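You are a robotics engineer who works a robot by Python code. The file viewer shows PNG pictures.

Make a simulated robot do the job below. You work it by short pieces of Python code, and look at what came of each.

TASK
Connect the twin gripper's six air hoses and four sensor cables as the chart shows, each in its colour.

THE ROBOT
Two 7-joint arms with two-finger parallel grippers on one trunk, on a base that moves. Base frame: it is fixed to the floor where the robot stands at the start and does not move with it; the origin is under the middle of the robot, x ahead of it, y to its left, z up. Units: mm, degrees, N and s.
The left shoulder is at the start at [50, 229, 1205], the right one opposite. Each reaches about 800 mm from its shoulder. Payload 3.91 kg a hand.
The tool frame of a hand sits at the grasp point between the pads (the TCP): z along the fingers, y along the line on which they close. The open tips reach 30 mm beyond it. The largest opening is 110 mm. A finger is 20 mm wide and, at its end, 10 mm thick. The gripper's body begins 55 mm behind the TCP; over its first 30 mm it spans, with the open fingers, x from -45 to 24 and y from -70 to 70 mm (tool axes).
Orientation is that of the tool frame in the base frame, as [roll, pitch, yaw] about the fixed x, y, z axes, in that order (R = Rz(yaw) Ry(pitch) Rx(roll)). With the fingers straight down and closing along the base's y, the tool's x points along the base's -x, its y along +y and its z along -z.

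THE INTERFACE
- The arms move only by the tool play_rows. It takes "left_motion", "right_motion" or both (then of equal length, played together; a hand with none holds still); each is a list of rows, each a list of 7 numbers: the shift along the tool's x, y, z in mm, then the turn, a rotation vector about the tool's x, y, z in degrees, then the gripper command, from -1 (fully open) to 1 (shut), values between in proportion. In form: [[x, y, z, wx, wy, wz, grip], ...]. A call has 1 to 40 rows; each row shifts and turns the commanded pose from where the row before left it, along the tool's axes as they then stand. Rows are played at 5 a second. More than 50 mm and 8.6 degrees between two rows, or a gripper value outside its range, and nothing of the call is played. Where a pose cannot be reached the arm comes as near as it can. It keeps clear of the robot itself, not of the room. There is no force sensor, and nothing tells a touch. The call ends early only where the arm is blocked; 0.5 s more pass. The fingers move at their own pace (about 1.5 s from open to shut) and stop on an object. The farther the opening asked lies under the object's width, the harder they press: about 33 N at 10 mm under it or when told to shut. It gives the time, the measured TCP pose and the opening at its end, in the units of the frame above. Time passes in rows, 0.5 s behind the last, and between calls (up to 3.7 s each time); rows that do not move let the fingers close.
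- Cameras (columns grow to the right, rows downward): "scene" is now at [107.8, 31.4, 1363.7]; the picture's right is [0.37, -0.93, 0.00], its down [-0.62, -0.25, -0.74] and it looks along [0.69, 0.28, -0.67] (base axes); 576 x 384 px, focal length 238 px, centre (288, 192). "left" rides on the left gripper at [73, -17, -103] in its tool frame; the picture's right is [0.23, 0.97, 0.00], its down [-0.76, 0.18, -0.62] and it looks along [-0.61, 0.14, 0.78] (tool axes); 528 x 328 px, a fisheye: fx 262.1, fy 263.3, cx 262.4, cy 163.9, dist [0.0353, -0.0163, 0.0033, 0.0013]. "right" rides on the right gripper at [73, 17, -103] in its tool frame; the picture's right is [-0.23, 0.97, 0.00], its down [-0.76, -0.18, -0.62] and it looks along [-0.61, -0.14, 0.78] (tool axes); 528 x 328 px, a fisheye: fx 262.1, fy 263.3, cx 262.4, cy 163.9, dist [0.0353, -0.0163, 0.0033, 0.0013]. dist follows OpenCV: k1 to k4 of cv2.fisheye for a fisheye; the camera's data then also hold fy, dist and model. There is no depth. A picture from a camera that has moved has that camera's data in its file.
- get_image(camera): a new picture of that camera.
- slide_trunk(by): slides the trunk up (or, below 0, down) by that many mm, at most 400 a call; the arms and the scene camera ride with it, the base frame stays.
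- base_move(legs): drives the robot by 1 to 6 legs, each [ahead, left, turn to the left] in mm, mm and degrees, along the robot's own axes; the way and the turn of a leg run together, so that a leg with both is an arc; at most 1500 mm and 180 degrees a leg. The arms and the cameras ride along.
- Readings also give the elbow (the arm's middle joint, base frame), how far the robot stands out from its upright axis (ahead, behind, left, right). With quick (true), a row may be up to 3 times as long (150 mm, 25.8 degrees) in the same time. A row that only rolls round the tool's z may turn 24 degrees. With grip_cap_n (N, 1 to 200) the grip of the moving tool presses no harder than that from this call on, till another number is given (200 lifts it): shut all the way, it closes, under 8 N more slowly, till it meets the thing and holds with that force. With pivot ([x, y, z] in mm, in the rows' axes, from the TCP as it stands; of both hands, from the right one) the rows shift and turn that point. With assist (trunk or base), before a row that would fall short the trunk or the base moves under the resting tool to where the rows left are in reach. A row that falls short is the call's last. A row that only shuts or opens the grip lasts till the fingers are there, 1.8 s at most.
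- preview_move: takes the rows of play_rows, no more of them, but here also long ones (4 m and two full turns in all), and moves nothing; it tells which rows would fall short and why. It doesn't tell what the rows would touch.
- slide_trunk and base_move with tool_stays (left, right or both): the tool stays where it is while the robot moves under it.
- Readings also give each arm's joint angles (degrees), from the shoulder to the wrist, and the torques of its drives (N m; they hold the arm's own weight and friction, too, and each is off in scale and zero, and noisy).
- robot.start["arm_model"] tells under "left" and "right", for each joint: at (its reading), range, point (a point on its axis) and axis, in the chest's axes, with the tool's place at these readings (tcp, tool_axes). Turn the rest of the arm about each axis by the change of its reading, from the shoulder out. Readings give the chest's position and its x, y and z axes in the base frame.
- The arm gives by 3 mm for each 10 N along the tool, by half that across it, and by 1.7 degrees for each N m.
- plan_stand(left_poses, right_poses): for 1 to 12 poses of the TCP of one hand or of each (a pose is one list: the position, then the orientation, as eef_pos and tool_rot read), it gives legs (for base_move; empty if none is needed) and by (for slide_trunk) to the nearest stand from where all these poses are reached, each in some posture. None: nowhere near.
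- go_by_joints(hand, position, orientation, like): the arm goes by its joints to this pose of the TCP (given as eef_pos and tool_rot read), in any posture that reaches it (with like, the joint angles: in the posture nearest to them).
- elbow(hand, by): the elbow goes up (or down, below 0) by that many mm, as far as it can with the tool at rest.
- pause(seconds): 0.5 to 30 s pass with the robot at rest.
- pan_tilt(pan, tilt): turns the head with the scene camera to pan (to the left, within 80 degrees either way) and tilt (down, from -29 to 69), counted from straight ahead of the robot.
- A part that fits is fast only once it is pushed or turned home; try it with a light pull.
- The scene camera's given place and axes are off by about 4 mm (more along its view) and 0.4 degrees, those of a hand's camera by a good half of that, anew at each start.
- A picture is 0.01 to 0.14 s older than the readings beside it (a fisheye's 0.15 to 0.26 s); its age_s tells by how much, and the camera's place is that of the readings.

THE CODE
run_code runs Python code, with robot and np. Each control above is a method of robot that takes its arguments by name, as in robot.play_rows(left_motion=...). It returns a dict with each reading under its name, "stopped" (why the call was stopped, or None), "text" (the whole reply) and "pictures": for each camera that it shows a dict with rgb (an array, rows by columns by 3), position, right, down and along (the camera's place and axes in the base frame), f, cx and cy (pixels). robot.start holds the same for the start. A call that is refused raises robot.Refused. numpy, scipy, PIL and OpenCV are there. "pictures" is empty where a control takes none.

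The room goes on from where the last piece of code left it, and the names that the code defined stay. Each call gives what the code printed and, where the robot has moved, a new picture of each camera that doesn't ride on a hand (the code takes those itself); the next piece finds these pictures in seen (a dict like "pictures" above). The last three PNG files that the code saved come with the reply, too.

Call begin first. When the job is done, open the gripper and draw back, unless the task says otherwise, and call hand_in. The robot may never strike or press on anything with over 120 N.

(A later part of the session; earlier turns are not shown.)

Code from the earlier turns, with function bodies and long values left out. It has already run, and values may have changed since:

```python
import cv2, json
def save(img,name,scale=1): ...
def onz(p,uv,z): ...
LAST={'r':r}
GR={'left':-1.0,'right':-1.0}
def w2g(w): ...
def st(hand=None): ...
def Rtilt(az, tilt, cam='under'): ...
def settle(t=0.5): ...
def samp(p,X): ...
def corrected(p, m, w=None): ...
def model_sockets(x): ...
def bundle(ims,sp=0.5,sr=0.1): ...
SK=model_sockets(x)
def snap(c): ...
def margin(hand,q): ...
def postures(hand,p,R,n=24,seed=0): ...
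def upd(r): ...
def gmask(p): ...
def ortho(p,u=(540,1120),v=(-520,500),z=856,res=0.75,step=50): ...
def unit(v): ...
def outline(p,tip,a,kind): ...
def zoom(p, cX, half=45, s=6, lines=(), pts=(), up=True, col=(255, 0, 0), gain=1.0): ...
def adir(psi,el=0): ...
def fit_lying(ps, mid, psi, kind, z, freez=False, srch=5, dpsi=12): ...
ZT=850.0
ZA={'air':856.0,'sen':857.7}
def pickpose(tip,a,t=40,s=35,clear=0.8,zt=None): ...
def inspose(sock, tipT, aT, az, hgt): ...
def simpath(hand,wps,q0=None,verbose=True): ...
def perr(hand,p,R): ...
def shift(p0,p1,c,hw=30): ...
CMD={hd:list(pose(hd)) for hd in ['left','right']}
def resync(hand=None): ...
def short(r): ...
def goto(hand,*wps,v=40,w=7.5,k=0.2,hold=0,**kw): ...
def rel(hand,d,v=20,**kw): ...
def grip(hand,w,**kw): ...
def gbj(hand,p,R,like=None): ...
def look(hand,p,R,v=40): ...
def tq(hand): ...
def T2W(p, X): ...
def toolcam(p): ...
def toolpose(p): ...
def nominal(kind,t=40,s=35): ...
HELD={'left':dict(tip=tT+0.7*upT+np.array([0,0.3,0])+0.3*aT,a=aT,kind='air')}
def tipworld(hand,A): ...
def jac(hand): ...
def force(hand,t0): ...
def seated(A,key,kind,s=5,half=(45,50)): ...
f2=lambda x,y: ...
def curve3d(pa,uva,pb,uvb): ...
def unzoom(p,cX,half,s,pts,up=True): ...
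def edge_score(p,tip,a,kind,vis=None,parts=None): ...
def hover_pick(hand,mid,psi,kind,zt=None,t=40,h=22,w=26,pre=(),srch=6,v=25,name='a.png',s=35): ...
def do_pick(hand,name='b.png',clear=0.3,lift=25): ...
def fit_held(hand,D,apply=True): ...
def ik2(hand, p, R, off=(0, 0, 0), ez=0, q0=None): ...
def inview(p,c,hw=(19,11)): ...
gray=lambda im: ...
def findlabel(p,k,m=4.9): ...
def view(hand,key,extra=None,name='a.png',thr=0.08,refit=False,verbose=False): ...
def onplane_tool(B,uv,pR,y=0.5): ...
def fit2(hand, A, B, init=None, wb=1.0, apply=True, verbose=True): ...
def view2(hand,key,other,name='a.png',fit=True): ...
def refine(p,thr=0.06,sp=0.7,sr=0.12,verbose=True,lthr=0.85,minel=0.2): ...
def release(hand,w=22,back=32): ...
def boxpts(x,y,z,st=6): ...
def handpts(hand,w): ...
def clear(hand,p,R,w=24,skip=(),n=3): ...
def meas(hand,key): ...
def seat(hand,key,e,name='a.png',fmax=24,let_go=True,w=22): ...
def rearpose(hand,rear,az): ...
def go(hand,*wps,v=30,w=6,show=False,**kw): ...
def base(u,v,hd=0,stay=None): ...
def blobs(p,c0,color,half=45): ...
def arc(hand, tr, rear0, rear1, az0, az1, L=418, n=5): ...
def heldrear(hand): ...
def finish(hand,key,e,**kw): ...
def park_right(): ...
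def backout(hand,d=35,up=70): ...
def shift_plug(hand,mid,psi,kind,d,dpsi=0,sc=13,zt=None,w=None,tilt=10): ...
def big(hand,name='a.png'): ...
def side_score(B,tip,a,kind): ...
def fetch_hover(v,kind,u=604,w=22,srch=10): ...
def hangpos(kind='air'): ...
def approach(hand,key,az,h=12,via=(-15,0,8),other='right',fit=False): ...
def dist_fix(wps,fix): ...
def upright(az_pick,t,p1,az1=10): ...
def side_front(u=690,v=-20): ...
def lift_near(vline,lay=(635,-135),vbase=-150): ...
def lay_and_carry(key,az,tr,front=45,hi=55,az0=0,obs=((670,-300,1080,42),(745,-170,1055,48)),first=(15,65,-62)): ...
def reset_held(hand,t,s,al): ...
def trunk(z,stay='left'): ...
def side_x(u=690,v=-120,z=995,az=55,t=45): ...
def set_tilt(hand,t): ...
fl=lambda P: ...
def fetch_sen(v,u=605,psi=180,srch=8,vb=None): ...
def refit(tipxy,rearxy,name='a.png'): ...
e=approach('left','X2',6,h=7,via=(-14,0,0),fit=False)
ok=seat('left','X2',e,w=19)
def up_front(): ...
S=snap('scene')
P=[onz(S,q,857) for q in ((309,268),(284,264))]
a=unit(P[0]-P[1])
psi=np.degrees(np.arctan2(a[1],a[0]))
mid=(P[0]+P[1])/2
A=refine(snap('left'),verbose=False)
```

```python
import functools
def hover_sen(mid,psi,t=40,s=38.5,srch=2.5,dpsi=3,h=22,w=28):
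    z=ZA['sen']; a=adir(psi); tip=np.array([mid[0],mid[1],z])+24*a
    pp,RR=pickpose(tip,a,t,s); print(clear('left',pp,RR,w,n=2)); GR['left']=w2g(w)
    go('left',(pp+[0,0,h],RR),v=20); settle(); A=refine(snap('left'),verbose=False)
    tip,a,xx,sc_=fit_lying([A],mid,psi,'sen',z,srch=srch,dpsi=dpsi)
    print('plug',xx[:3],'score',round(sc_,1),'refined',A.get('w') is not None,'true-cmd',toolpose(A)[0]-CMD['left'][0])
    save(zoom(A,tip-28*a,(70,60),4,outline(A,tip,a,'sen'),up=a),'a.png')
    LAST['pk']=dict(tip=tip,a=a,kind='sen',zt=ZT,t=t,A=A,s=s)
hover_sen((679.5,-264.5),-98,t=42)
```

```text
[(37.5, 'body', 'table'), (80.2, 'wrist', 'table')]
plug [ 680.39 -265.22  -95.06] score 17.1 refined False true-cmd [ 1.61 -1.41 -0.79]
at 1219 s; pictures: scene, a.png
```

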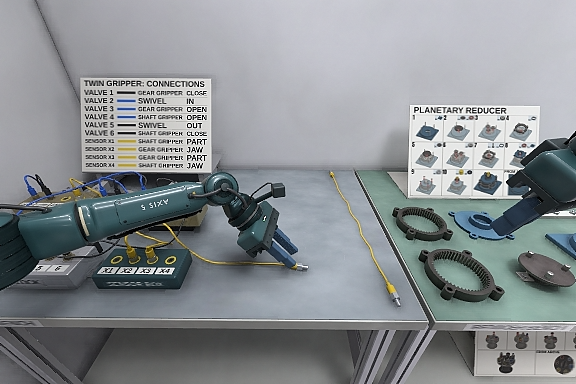

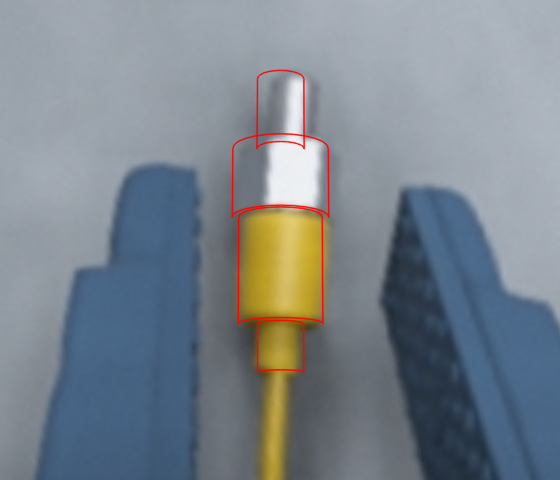

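```python
refit((295,80),(278,371)); do_pick('left',clear=-1.0,name='b.png')
wps=upright(82,42,(660,-160,1210),az1=25)+[rearpose('left',(690,60,1310),20)]
simpath('left',wps); print(dist_fix(wps,SK['X2']+[0,0,38]))
for az in (5,12,20):
    ph,Rh=inspose(SK['GJ'],HELD['left']['tip'],HELD['left']['a'],az,-12); print(az,clear('left',ph,Rh,22,n=4)); simpath('left',[(ph-[0,76,0],Rh)],q0=[118.2, 71.7, -111.9, 103.7, -128.0, 60.2, -117.7])
```

```text
clicked [ 679.35 -264.39] -98.38822535322406 fit [ 679.36 -264.55  -98.62] 16.80949170467998
F down [ 0.31 -0.01  3.01]
width 12.8 12.8
held: along, side, lean [1.49 0.44 0.35] 9.8
[ 682. -231.  974.] q [ 87.  31. -85.  87. -62.  64. -49.] err 0.0 elb [ 516.  131. 1098.] wr [ 701. -105. 1115.]
[ 677. -213. 1033.] q [102.  22. -89.  80. -64.  86. -53.] err 0.0 elb [ 528.   88. 1170.] wr [ 701. -155. 1212.]
[ 671. -196. 1092.] q [114.  16. -92.  79. -71. 100. -63.] err 0.0 elb [ 519.   54. 1231.] wr [ 665. -203. 1282.]
[ 666. -178. 1151.] q [124.  14. -95.  86. -82. 104. -73.] err 0.0 elb [ 494.   48. 1280.] wr [ 602. -229. 1322.]
[ 660. -160. 1210.] q [133.  19. -96. 100. -96. 102. -82.] err 0.0 elb [ 460.   71. 1313.] wr [ 532. -220. 1337.]
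[ 669.   52. 1314.] q [ 141.   48.  -93.   94.  -97.  100. -121.] err 0.0 elb [ 381.  206. 1281.] wr [ 537.    5. 1441.]
[316, 300, 303, 324, 361, 383]
5 [(6.7, 'finger', 'plugGP'), (8.7, 'finger', 'plugGC'), (13.0, 'finger', 'gear'), (33.2, 'camera', 'plugV3')]
[816. 263. 972.] q [ 102.   67. -109.   75.  -98.   37. -160.] err 0.0 elb [ 376.  267. 1132.] wr [ 675.  251. 1099.]
12 [(4.0, 'finger', 'plugGP'), (8.2, 'finger', 'plugGC'), (13.0, 'finger', 'gear'), (33.8, 'camera', 'plugV4')]
[816. 260. 972.] q [ 105.   66. -113.   78. -108.   39. -144.] err 0.0 elb [ 381.  264. 1138.] wr [ 678.  231. 1099.]
20 [(1.0, 'finger', 'plugGP'), (7.9, 'finger', 'plugGC'), (13.0, 'finger', 'gear'), (32.4, 'finger', 'jaws')]
[817. 257. 972.] q [ 105.   64. -114.   79. -117.   44. -129.] err 0.0 elb [ 391.  258. 1143.] wr [ 684.  209. 1099.]
at 1223 s; pictures: scene, a.png, b.png
```

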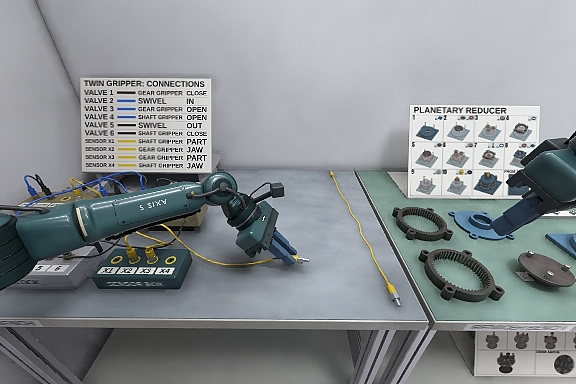

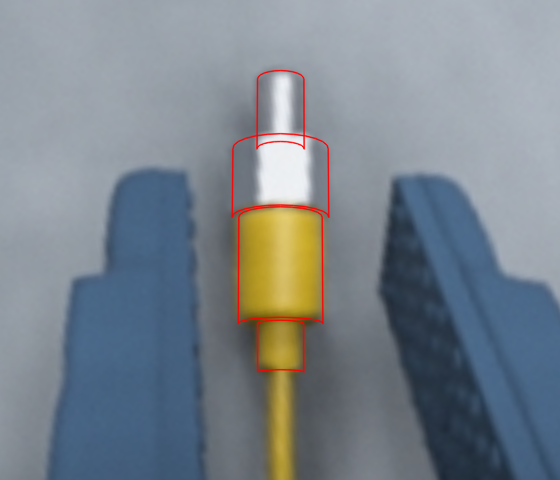

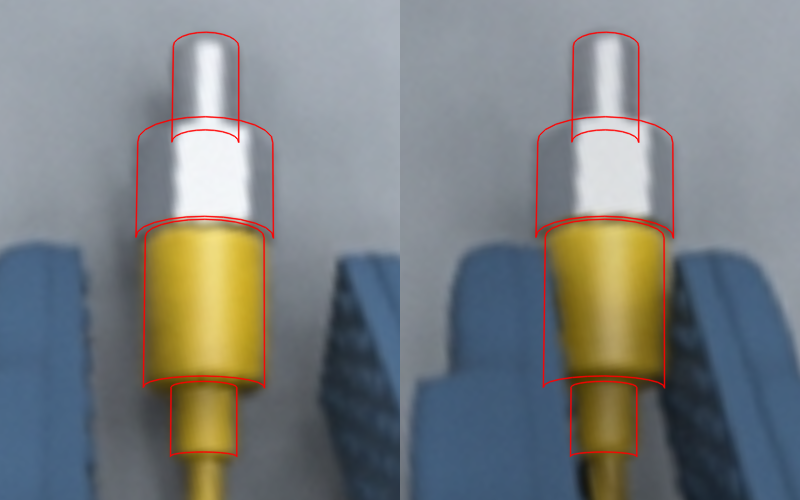

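```python
go('left',*wps,v=18,w=5)
base(200,-160,stay='left')
wps=[rearpose('left',(760,250,1240),15),rearpose('left',(815,345,1130),10),rearpose('left',SK['GJ']+[0,0,49.5+65],8)]
print(dist_fix(wps,SK['X2']+[0,0,38])); go('left',*wps,v=14,w=5,show=True)
GR['right']=w2g(2)
go('right',(np.array([660,-250,1100.]),Rtilt(40,40)),(np.array([775,30,1075.]),Rtilt(46,40)),show=True); settle()
e=view2('left','GJ','right'); big('left','big.png'); save(np.hstack([LAST['A']['rgb'][::-1,::-1],LAST['B']['rgb'][::-1,::-1]]),'b.png')
```

```text
base [ 197.32 -163.24] 0.29999999999999716 [506.0, 295.0, 465.0, 591.0]
[367, 365, 333]
[ 739.  244. 1244.] q [ 136.   60. -103.   89. -100.   81. -139.] err 0.0 elb [ 368.  330. 1228.] wr [ 602.  208. 1371.]
[ 793.  341. 1134.] q [ 122.   67. -107.   78.  -97.   60. -158.] err 0.0 elb [ 367.  348. 1178.] wr [ 654.  317. 1261.]
[ 816.  337. 1049.] q [ 113.   67. -110.   78.  -99.   48. -156.] err 0.0 elb [ 377.  348. 1157.] wr [ 676.  319. 1176.]
[ 660. -250. 1100.] q [ 106.   47.  -81.  117.  -93.   69. -145.] err 0.0 elb [ 465. -602. 1172.] wr [ 566. -329. 1246.]
[ 775.   30. 1075.] q [ 102.   -9.  -85.   54.  -96.   61. -159.] err 0.0 elb [ 545. -316. 1171.] wr [ 690.  -58. 1220.]
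fit2 along,side,across,lean,pitch [-0.48  0.25 -0.47  0.57  1.08] -> tool tilt 49.1 tip [24.49  0.43 51.73]
tip-socket [ 0.39 -0.47 63.74] axis [-0.02  0.   -1.  ] true-cmd [ 0.18 -0.19 -1.16] 0 3 marks
at 1248 s; pictures: scene, a.png, big.png, b.png
```

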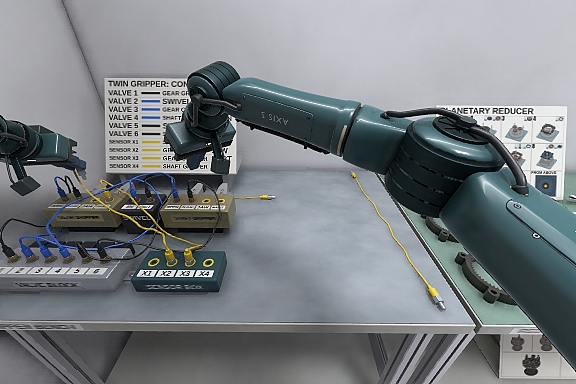

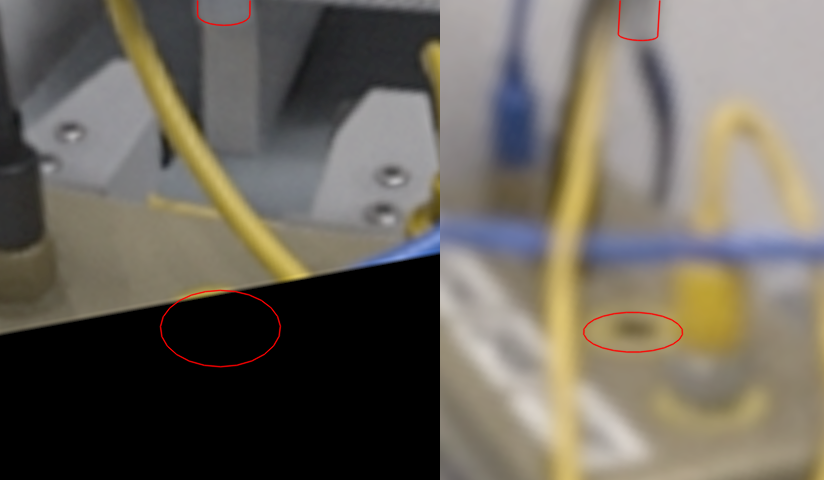

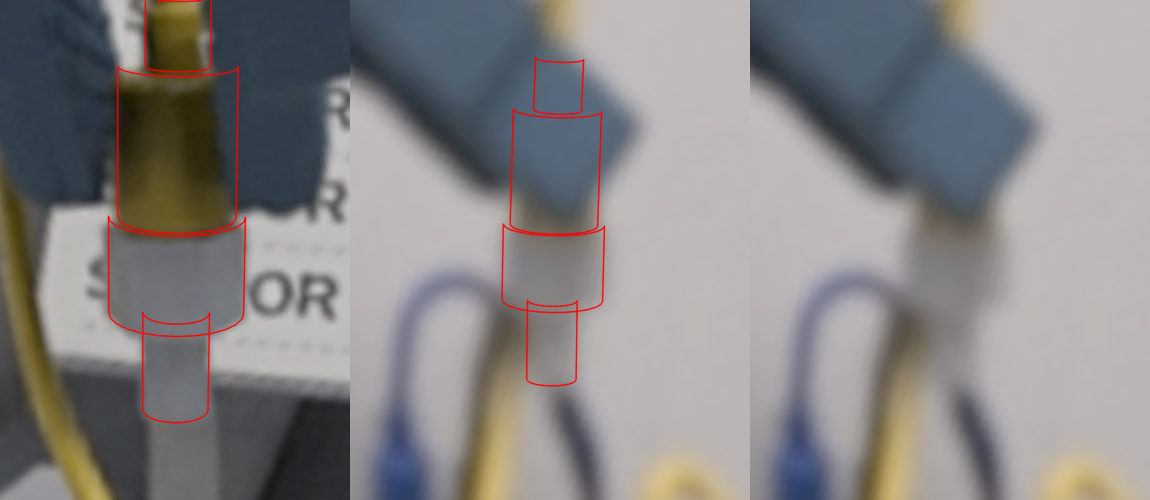

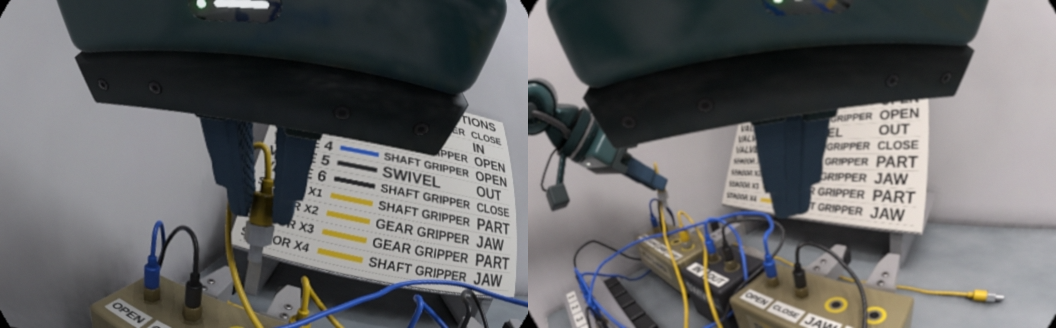

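```python
A,B=LAST['A'],LAST['B']; c=SK['GJ']+[0,0,20]
ua=unzoom(A,c,(55,60),4,[(115,5),(150,80),(190,160),(240,225),(290,272)])
ub=unzoom(B,c,(24,30),8,[(x-440,y) for x,y in [(612,-60),(600,40),(585,130),(572,200),(563,300),(565,400),(570,470)]])
print(curve3d(A,ua,B,ub)-np.r_[SK['GJ'],0])
S=snap('scene')
save(np.hstack([zoom(A,c+[0,0,70],(70,90),4,gain=1.4),zoom(B,c+[0,-20,30],(45,60),6,gain=1.4),zoom(S,c+[0,-20,30],(45,60),6,gain=1.4)]),'a.png')
```

```text
[[ -0.21  16.94  62.67   0.16]
 [ -4.77   9.87  52.67   0.08]
 [ -9.92   2.07  42.4    0.12]
 [-15.47  -7.13  35.61   0.12]
 [-19.66 -15.6   31.31   0.03]]
at 1248 s; pictures: a.png
```

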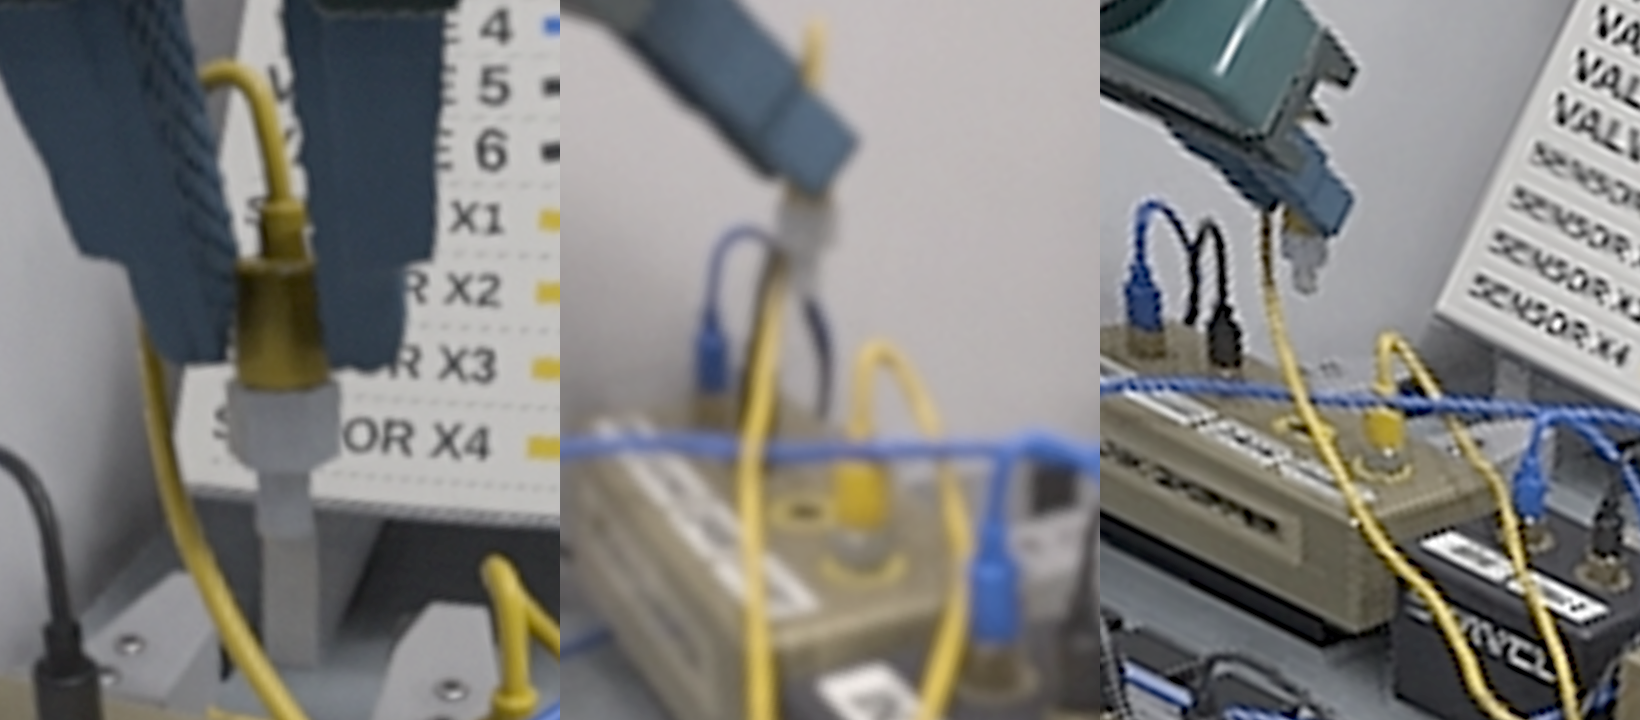

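```python
H=HELD['left']
def at(key,d,az):
    H=HELD['left']; return inspose(SK[key]+np.array([d[0],d[1],0.]),H['tip'],H['a'],az,d[2])
for d in ((14,0,55),(14,0,22)): print(clear('left',*at('GJ',d,8),13,n=3))
go('left',at('GJ',(14,0,58),8),at('GJ',(14,0,22),8),v=6,w=4); settle()
e=view2('left','GJ','right',fit=False); A,B=LAST['A'],LAST['B']; S=snap('scene')
save(np.hstack([zoom(A,c+[0,0,20],(70,90),4,gain=1.4),zoom(B,c+[0,-20,10],(45,60),6,gain=1.4),zoom(S,c+[0,-20,10],(45,60),6,gain=1.4)]),'b.png')
```

```text
[(41.7, 'finger', 'plugGP'), (42.0, 'finger', 'plugGC'), (65.8, 'finger', 'plugGO')]
[(14.5, 'finger', 'plugGP'), (16.0, 'finger', 'plugGC'), (46.4, 'finger', 'gear')]
tip-socket [14.03 -0.63 22.31] axis [-0. -0. -1.] true-cmd [ 0.19 -0.45  0.72] 0 3 marks
at 1251 s; pictures: scene, a.png, b.png
```

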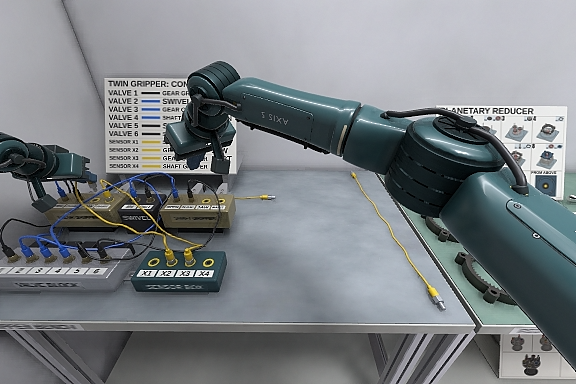

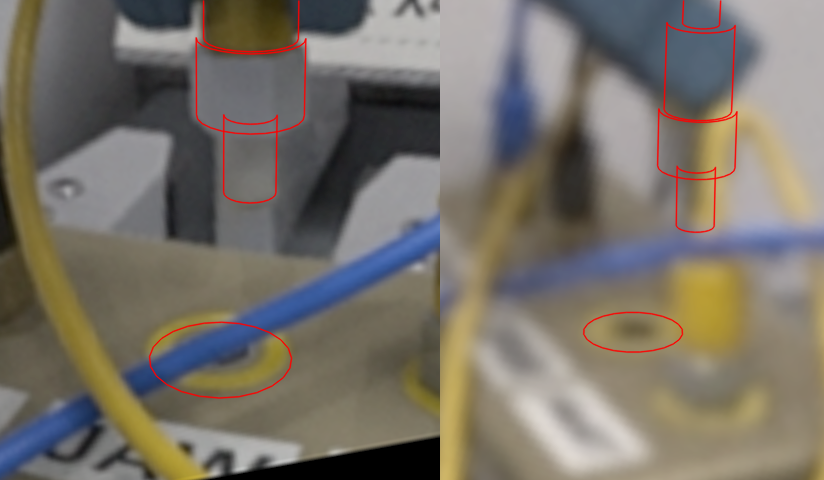

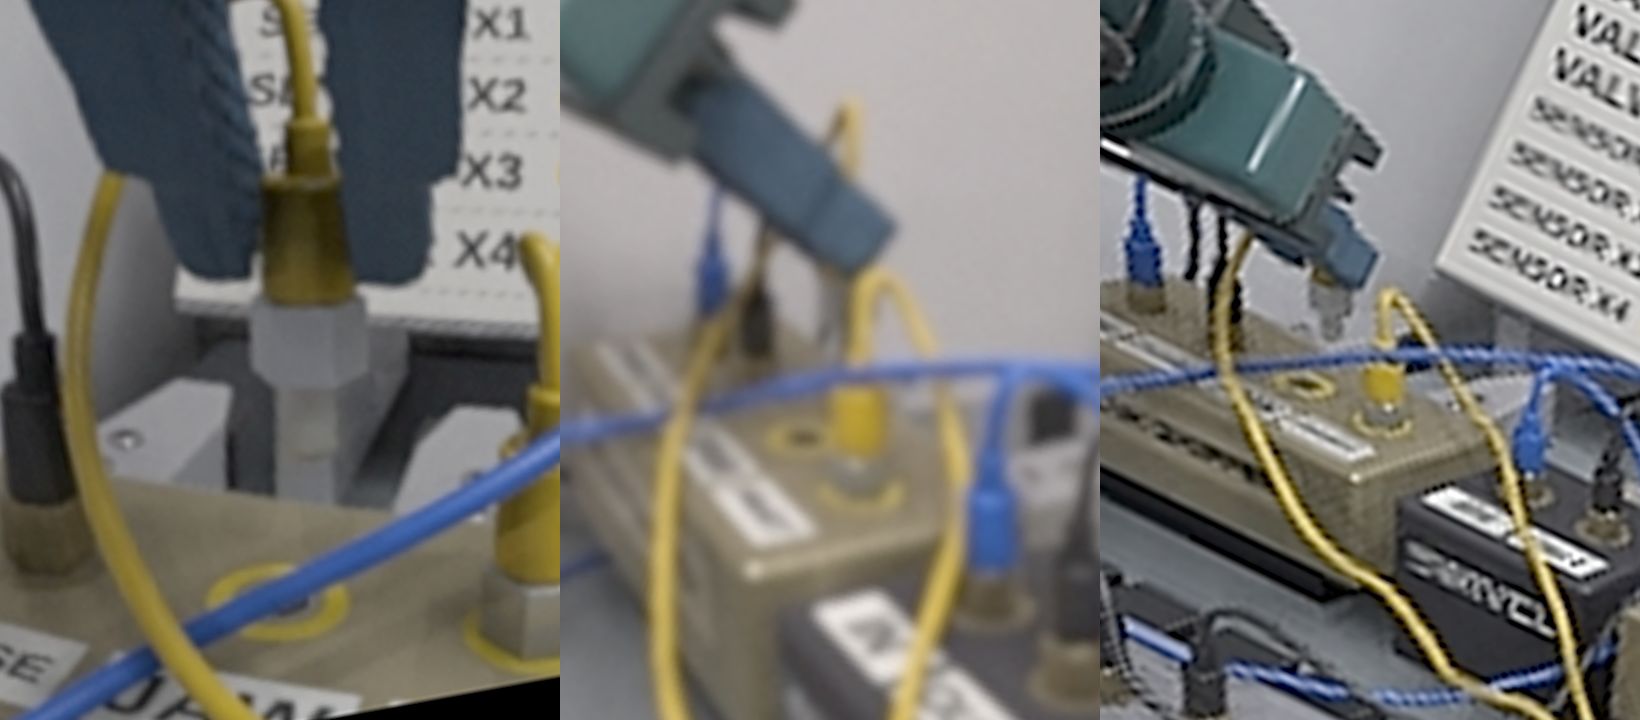

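```python
e=approach('left','GJ',8,h=8,via=(6,0,2),fit=False); big('left','big.png'); print(fit2('left',LAST['A'],LAST['B'],apply=False)); print(LAST['A'].get('marks'))
```

```text
[(6.3, 'finger', 'plugGP'), (9.3, 'finger', 'plugGC'), (12.3, 'finger', 'gear')]
tip-socket [ 0.57 -1.49  6.29] axis [-0.  0. -1.] true-cmd [ 0.82 -1.59 -1.6 ] 0 3 marks
fit2 along,side,across,lean,pitch [ 2.61  1.24 -4.87 -0.92  1.67] -> tool tilt 50.7 tip [23.61  0.95 56.72]
(array([23.61,  0.95, 56.72]), array([ 0.77, -0.02,  0.63]))
None
at 1253 s; pictures: scene, a.png, big.png
```

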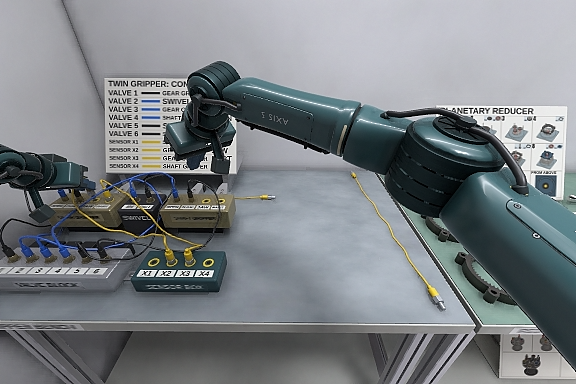

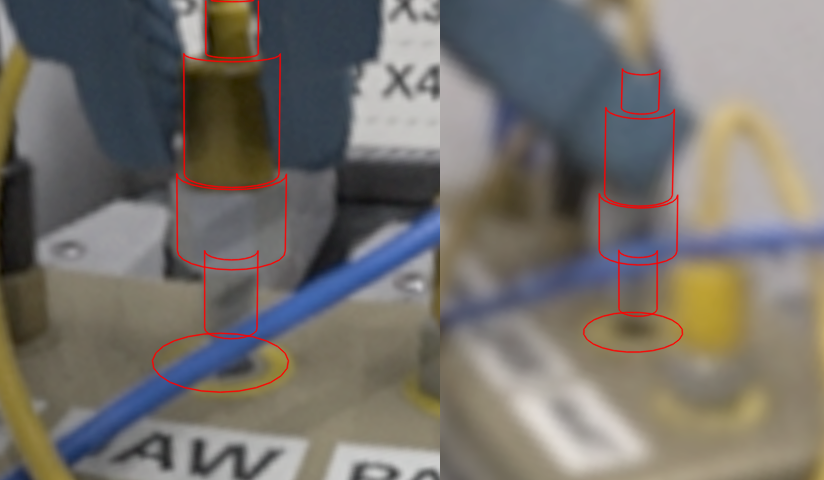

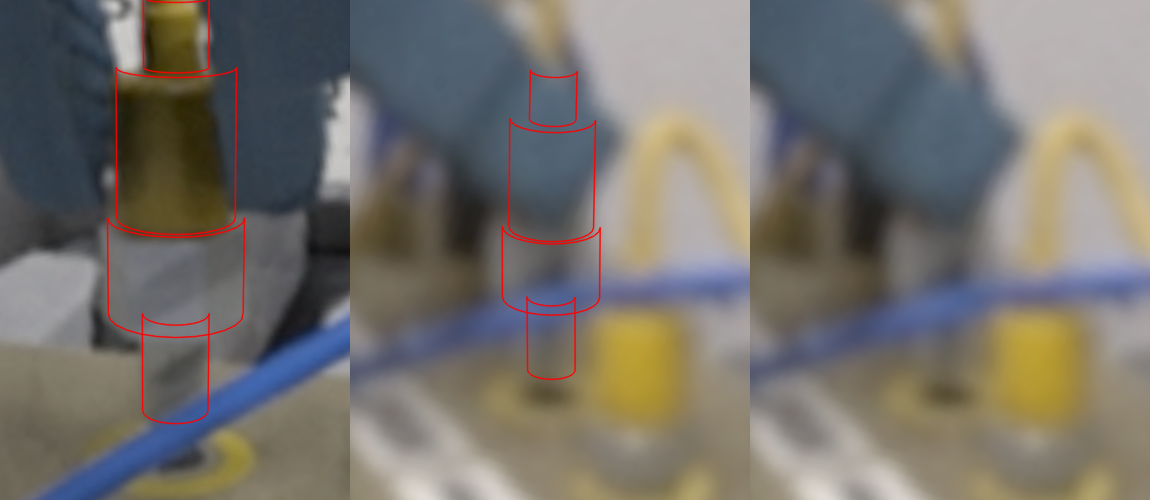

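```python
ok=seat('left','GJ',np.array([0,0,7.5]),w=19); print(ok)
```

```text
above [-0.76 -0.91  4.73] 2
above [1.39 0.75 5.48] 0
entered [ 0.56  0.25 -5.05] F [0.65 0.36 3.12] 3
push [ 0.67  0.09 -7.14] give 7.5 F [0.98 1.33 9.39] 3
push [  1.1   -0.1  -11.78] give 7.8 F [1.34 1.35 9.26] 2
push [  1.59  -0.12 -11.91] give 11.6 F [ 1.63  1.75 13.62] 2
push [  1.71  -0.05 -11.84] give 14.4 F [ 1.21  2.26 17.15] 2
held: along, side, lean [3.44 0.44 0.74] 6.6
pull [  0.83  -0.19 -12.  ] give -2.3 F [ 1.19 -0.84 -5.22] 3
SEATED GJ 3
True
at 1266 s; pictures: scene, a.png
```

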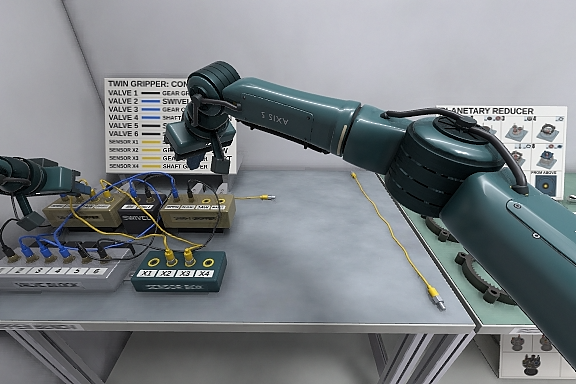

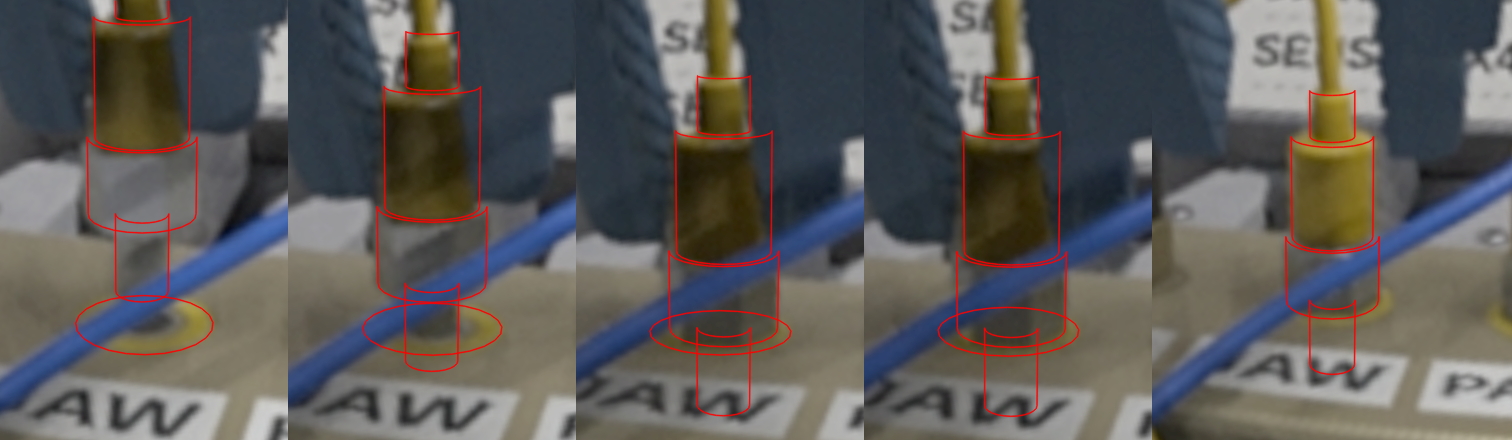

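```python
p,R=CMD['left']; go('left',(p-R[:,2]*35,R),v=10); settle()
A=snap('left'); B=snap('right'); S=snap('scene'); c=SK['GJ']+[-20,0,40]
save(np.hstack([zoom(A,c+[0,0,20],(70,90),4,gain=1.4),zoom(B,c,(45,60),6,gain=1.4),zoom(S,c,(45,60),6,gain=1.4)]),'b.png')
```

```text
at 1268 s; pictures: scene, b.png
```

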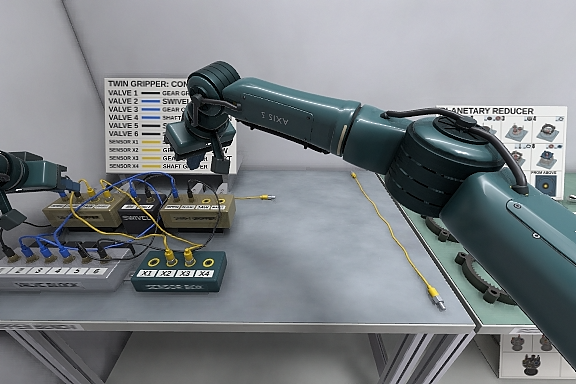

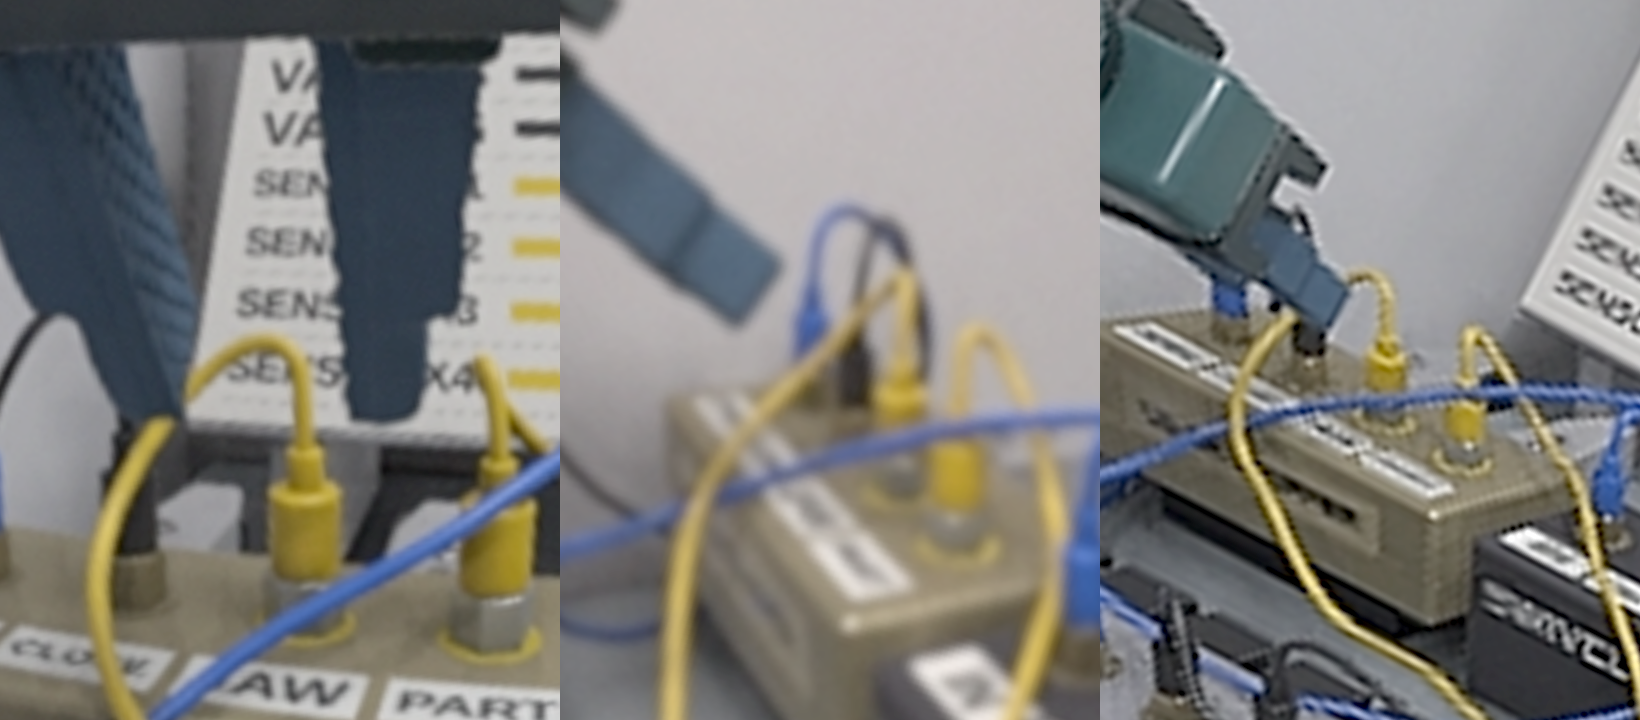

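```python
go('right',(np.array([680,-220,1100.]),Rtilt(42,40)),(np.array([600,-420,1080.]),Rtilt(20,25)))
p,R=CMD['left']; go('left',(p+[-5,0,70],R),v=20)
GR['left']=w2g(100)
go('left',(np.array([830,320,1080.]),Rtilt(22,18)),show=True); settle(); A1=refine(snap('left'),verbose=False)
go('left',(np.array([840,120,1075.]),Rtilt(15,15))); settle(); A2=refine(snap('left'),verbose=False)
save(cv2.resize(A1['rgb'][::-1,::-1],None,fx=2,fy=2,interpolation=cv2.INTER_CUBIC),'a.png');save(cv2.resize(A2['rgb'][::-1,::-1],None,fx=2,fy=2,interpolation=cv2.INTER_CUBIC),'b.png')
save(np.vstack([ortho(A1,(880,1060),(-150,490),853,0.5,50),ortho(A2,(880,1060),(-150,490),853,0.5,50)]),'c.png')
```

```text
[ 830.  320. 1080.] q [ 109.   38.  -98.   33.  -90.   87. -165.] err 0.0 elb [ 489.  247. 1185.] wr [ 775.  298. 1261.]
at 1277 s; pictures: scene, a.png, b.png, c.png
```

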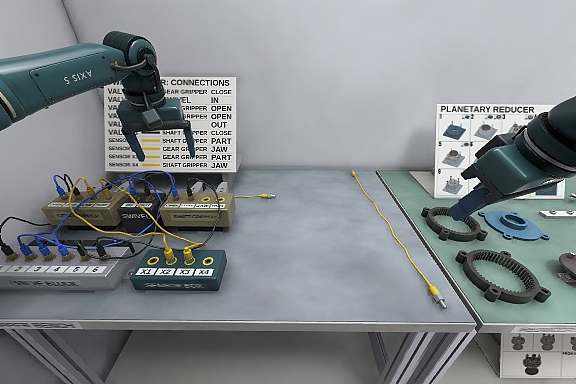

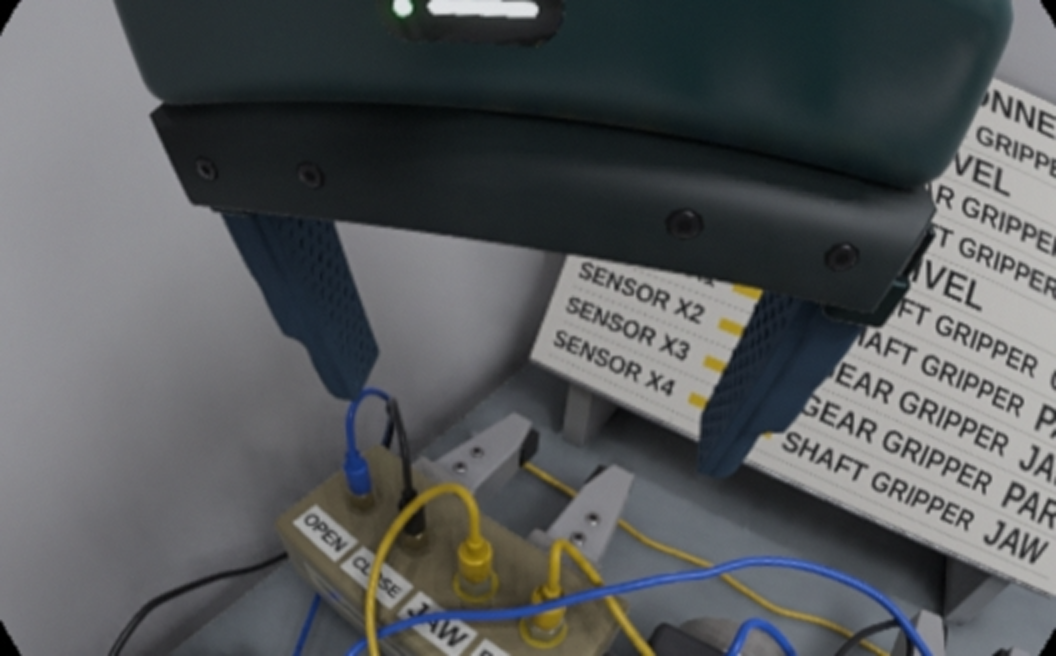

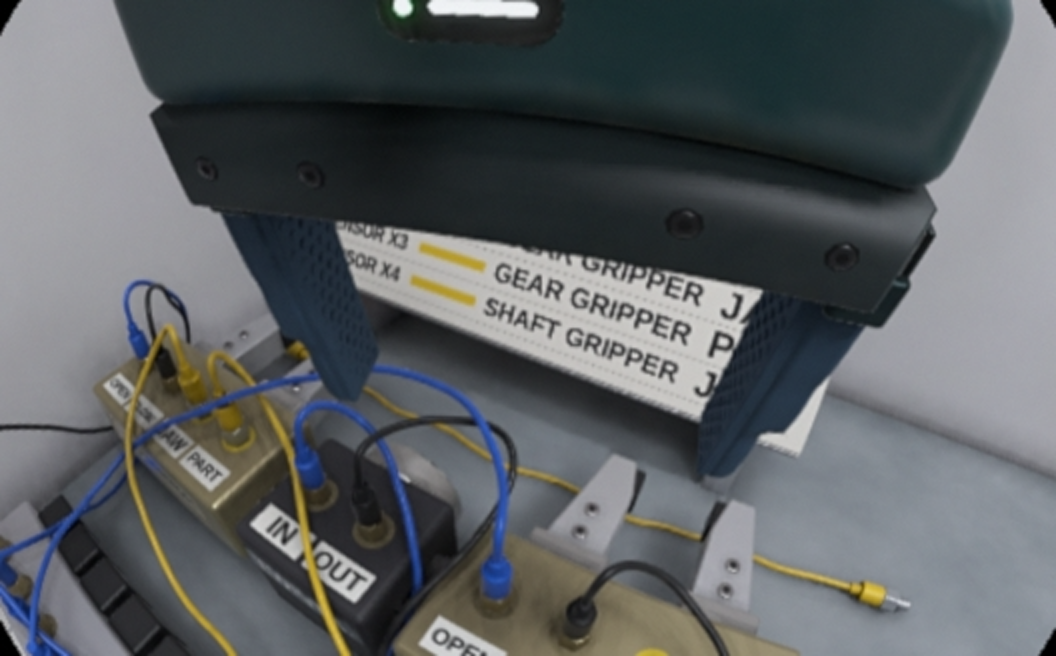

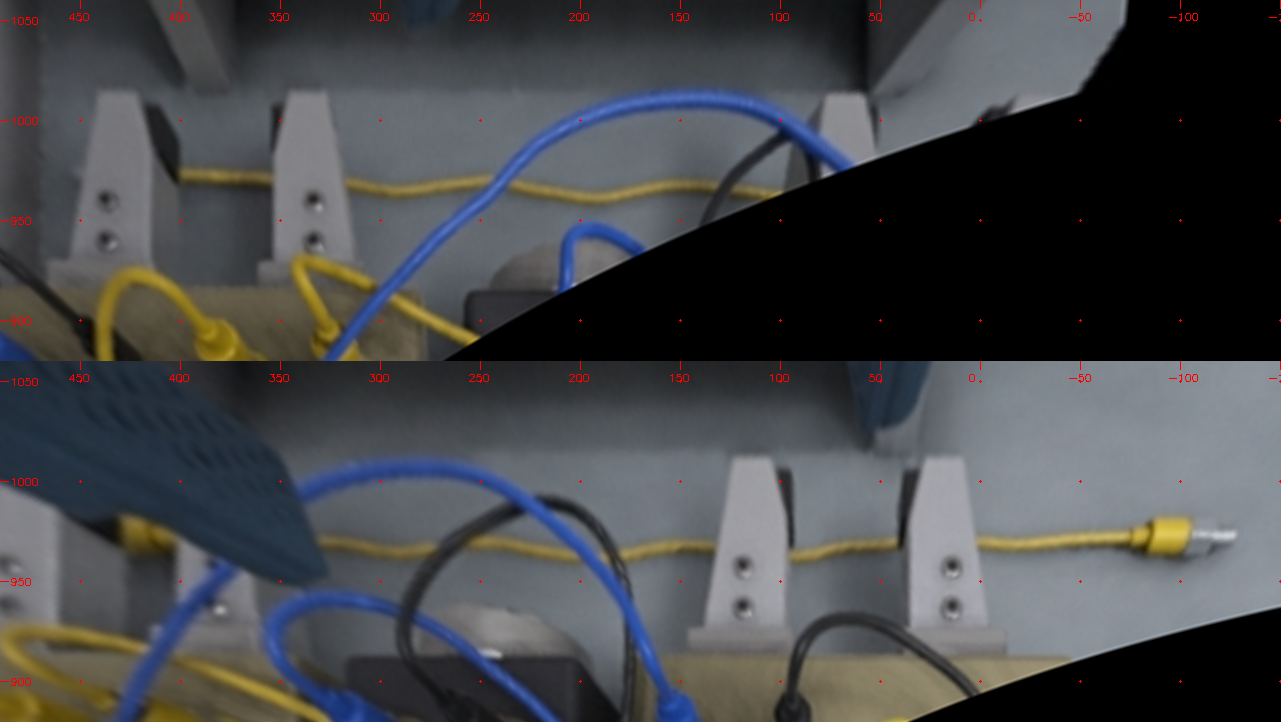

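```python
GR['left']=w2g(28)
go('left',(np.array([700,60,1130.]),Rtilt(15,12)),(np.array([620,30,1120.]),Rtilt(15,10)))
go('right',(np.array([500,-540,1090.]),Rtilt(0,10)))
upd(robot.pan_tilt(pan=-65,tilt=55)); S=snap('scene'); B=snap('right')
save(np.hstack([S['rgb'],cv2.resize(B['rgb'][::-1,::-1],(618,384))]),'a.png')
upd(robot.pan_tilt(pan=0,tilt=32))
```

```text
at 1285 s; pictures: scene, a.png
```

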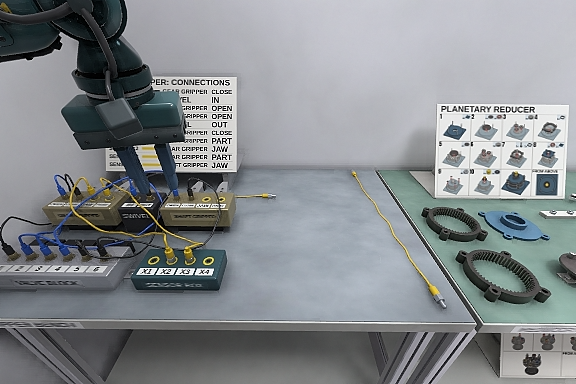

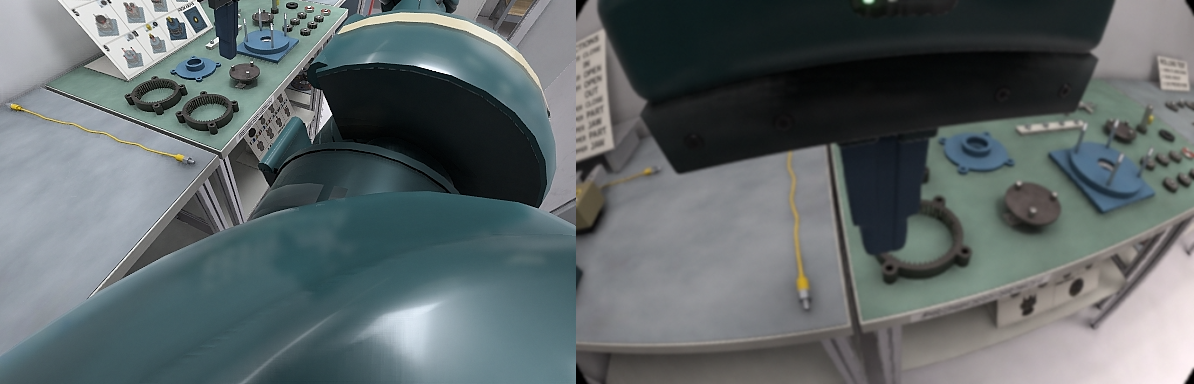

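```python
base(262,-365)
a=adir(183); pp,RR=pickpose(np.array([612,-452,857.3])+24*a,a,40,38.5)
go('left',(np.array([680,-330,1090.]),Rtilt(8,-5)),(pp+[0,10,70],Rtilt(3,-36)),show=True); settle()
A=snap('left'); save(ortho(A,(560,700),(-520,-380),857,0.25,20),'a.png'); st()
```

```text
base [ 261.67 -363.2 ] 0.29999999999999716 [461.0, 295.0, 494.0, 601.0]
[ 680. -330. 1090.] q [ 117.   18.  -93.   88.  -60.   97. -101.] err 0.0 elb [ 580.  -53. 1241.] wr [ 696. -328. 1279.]
[ 639. -441.  951.] q [  94.   -3.  -96.   66.  -50.   98. -108.] err 0.0 elb [ 619. -165. 1123.] wr [ 750. -435. 1105.]
left p [ 638.88 -440.64  952.9 ] z [-0.59 -0.03 -0.8 ] x [-0.8  -0.04  0.59] w 28.2 elb [ 622.87 -163.47 1124.1 ] q [93.8, -2.6, -96.0, 65.6, -49.6, 97.9, -108.2]
right p [ 564.49 -740.94 1088.4 ] z [ 0.18  0.   -0.98] x [-0.98 -0.   -0.18] w 0.0 elb [ 330.82 -900.59 1117.3 ] q [113.2, 89.8, -75.0, 125.5, -72.9, 112.4, -140.8]
at 1291 s; pictures: scene, a.png
```

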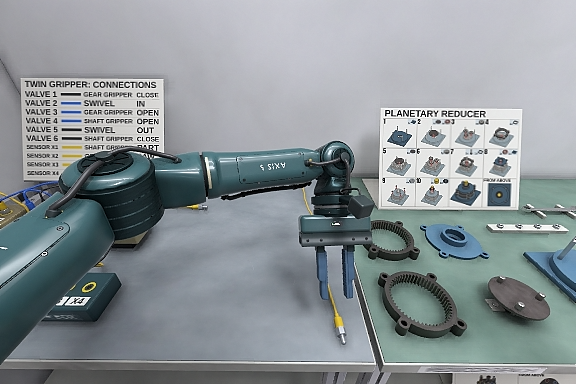

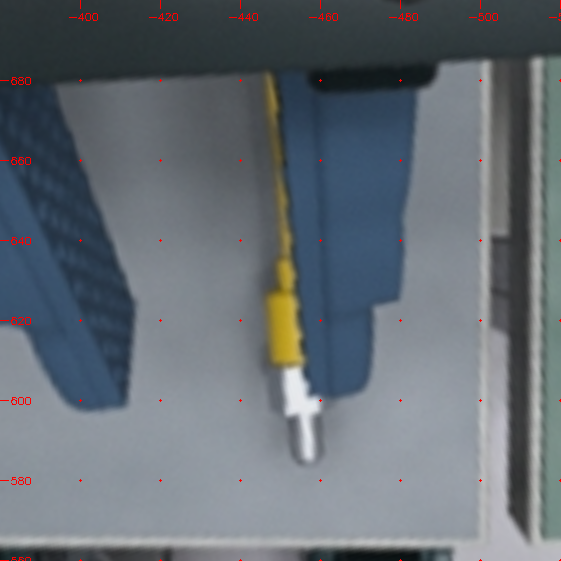

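```python
hover_sen((608.5,-454.4),186,t=40,s=39.5,dpsi=2)
```

```text
[(40.7, 'body', 'table'), (84.4, 'wrist', 'table')]
plug [ 611.15 -453.71  184.8 ] score 17.3 refined False true-cmd [ 2.39 -0.75  0.13]
at 1293 s; pictures: scene, a.png
```

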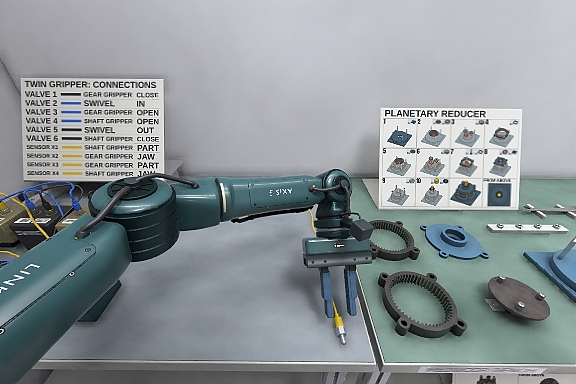

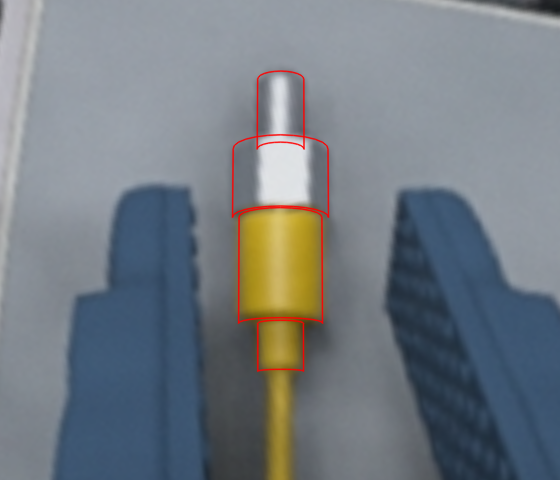

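```python
do_pick('left',clear=-1.0,name='a.png')
assert 11.5<LAST['r']['left_width']<14
lift_near(-385,lay=(640,-300),vbase=-275); settle(5)
S,B,g=hangpos(); st(); print(g)
```

```text
F down [0.29 0.07 0.23]
width 12.6 12.6
held: along, side, lean [-0.59 -0.07 -0.92] 10.9
base [ 188.18 -274.57] 0.5 [599.0, 295.0, 295.0, 601.0]
held: along, side, lean [0.42 0.43 0.46] 10.8
left p [ 577.83 -304.78 1358.8 ] z [ 0.77 -0.   -0.64] x [-0.64  0.   -0.77] w 13.0 elb [ 424.68   -7.82 1446.  ] q [142.9, 10.6, -87.1, 98.4, -86.8, 92.4, -92.4]
right p [ 492.65 -652.4  1183.9 ] z [ 0.18  0.   -0.98] x [-0.98 -0.01 -0.18] w 0.0 elb [ 262.35 -812.98 1212.2 ] q [114.6, 89.9, -76.5, 125.5, -72.9, 112.4, -140.8]
[ 639.93 -299.99  877.38]
at 1331 s; pictures: scene, a.png, b.png
```

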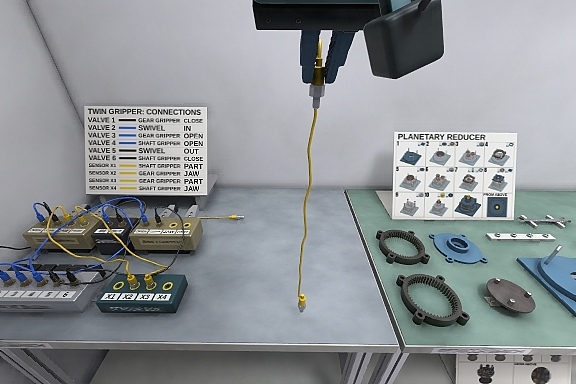

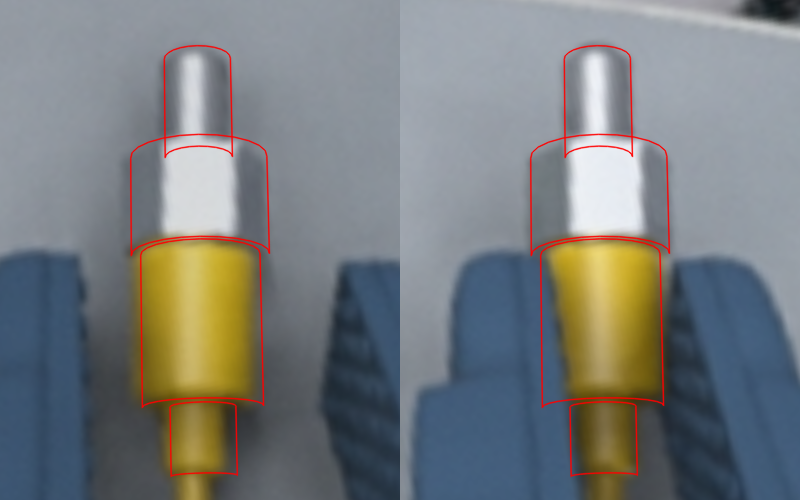

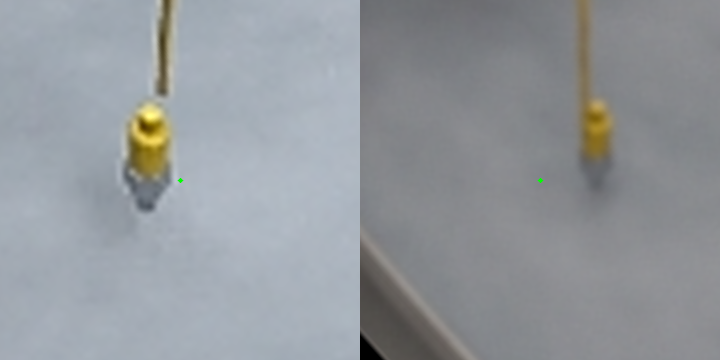

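```python
fit_held('left',snap('left'))
for i in range(3): settle(2); snap('scene')
lay_and_carry('SP',12,(662,-255,857),front=10,hi=60,obs=((640,-420,1080,40),(770,-230,1055,46)),first=(25,60,-62))
st()
e=view2('left','SP','right'); big('left','big.png'); save(np.hstack([LAST['A']['rgb'][::-1,::-1],LAST['B']['rgb'][::-1,::-1]]),'b.png')
```

```text
held: along, side, lean [0.36 0.48 0.5 ] 10.4
left p [ 803.41    6.45 1041.3 ] z [ 0.74  0.16 -0.65] x [-0.63 -0.14 -0.76] w 13.0 elb [ 438.94  176.96 1196.3 ] q [114.7, 48.3, -113.6, 98.7, -122.0, 61.1, -106.3]
right p [ 769.91 -230.68 1055.4 ] z [ 0.5   0.52 -0.69] x [-0.48 -0.5  -0.72] w 0.0 elb [ 535.99 -593.12 1145.9 ] q [96.9, 21.3, -85.6, 86.6, -102.0, 54.5, -154.7]
fit2 along,side,across,lean,pitch [0.02 0.52 0.26 0.43 5.73] -> tool tilt 55.7 tip [26.36  0.66 48.64]
tip-socket [-12.35  -2.7   57.97] axis [-0.1  -0.02 -0.99] true-cmd [-0.03 -0.25 -1.76] 3 0 marks
at 1361 s; pictures: scene, a.png, big.png, b.png
```

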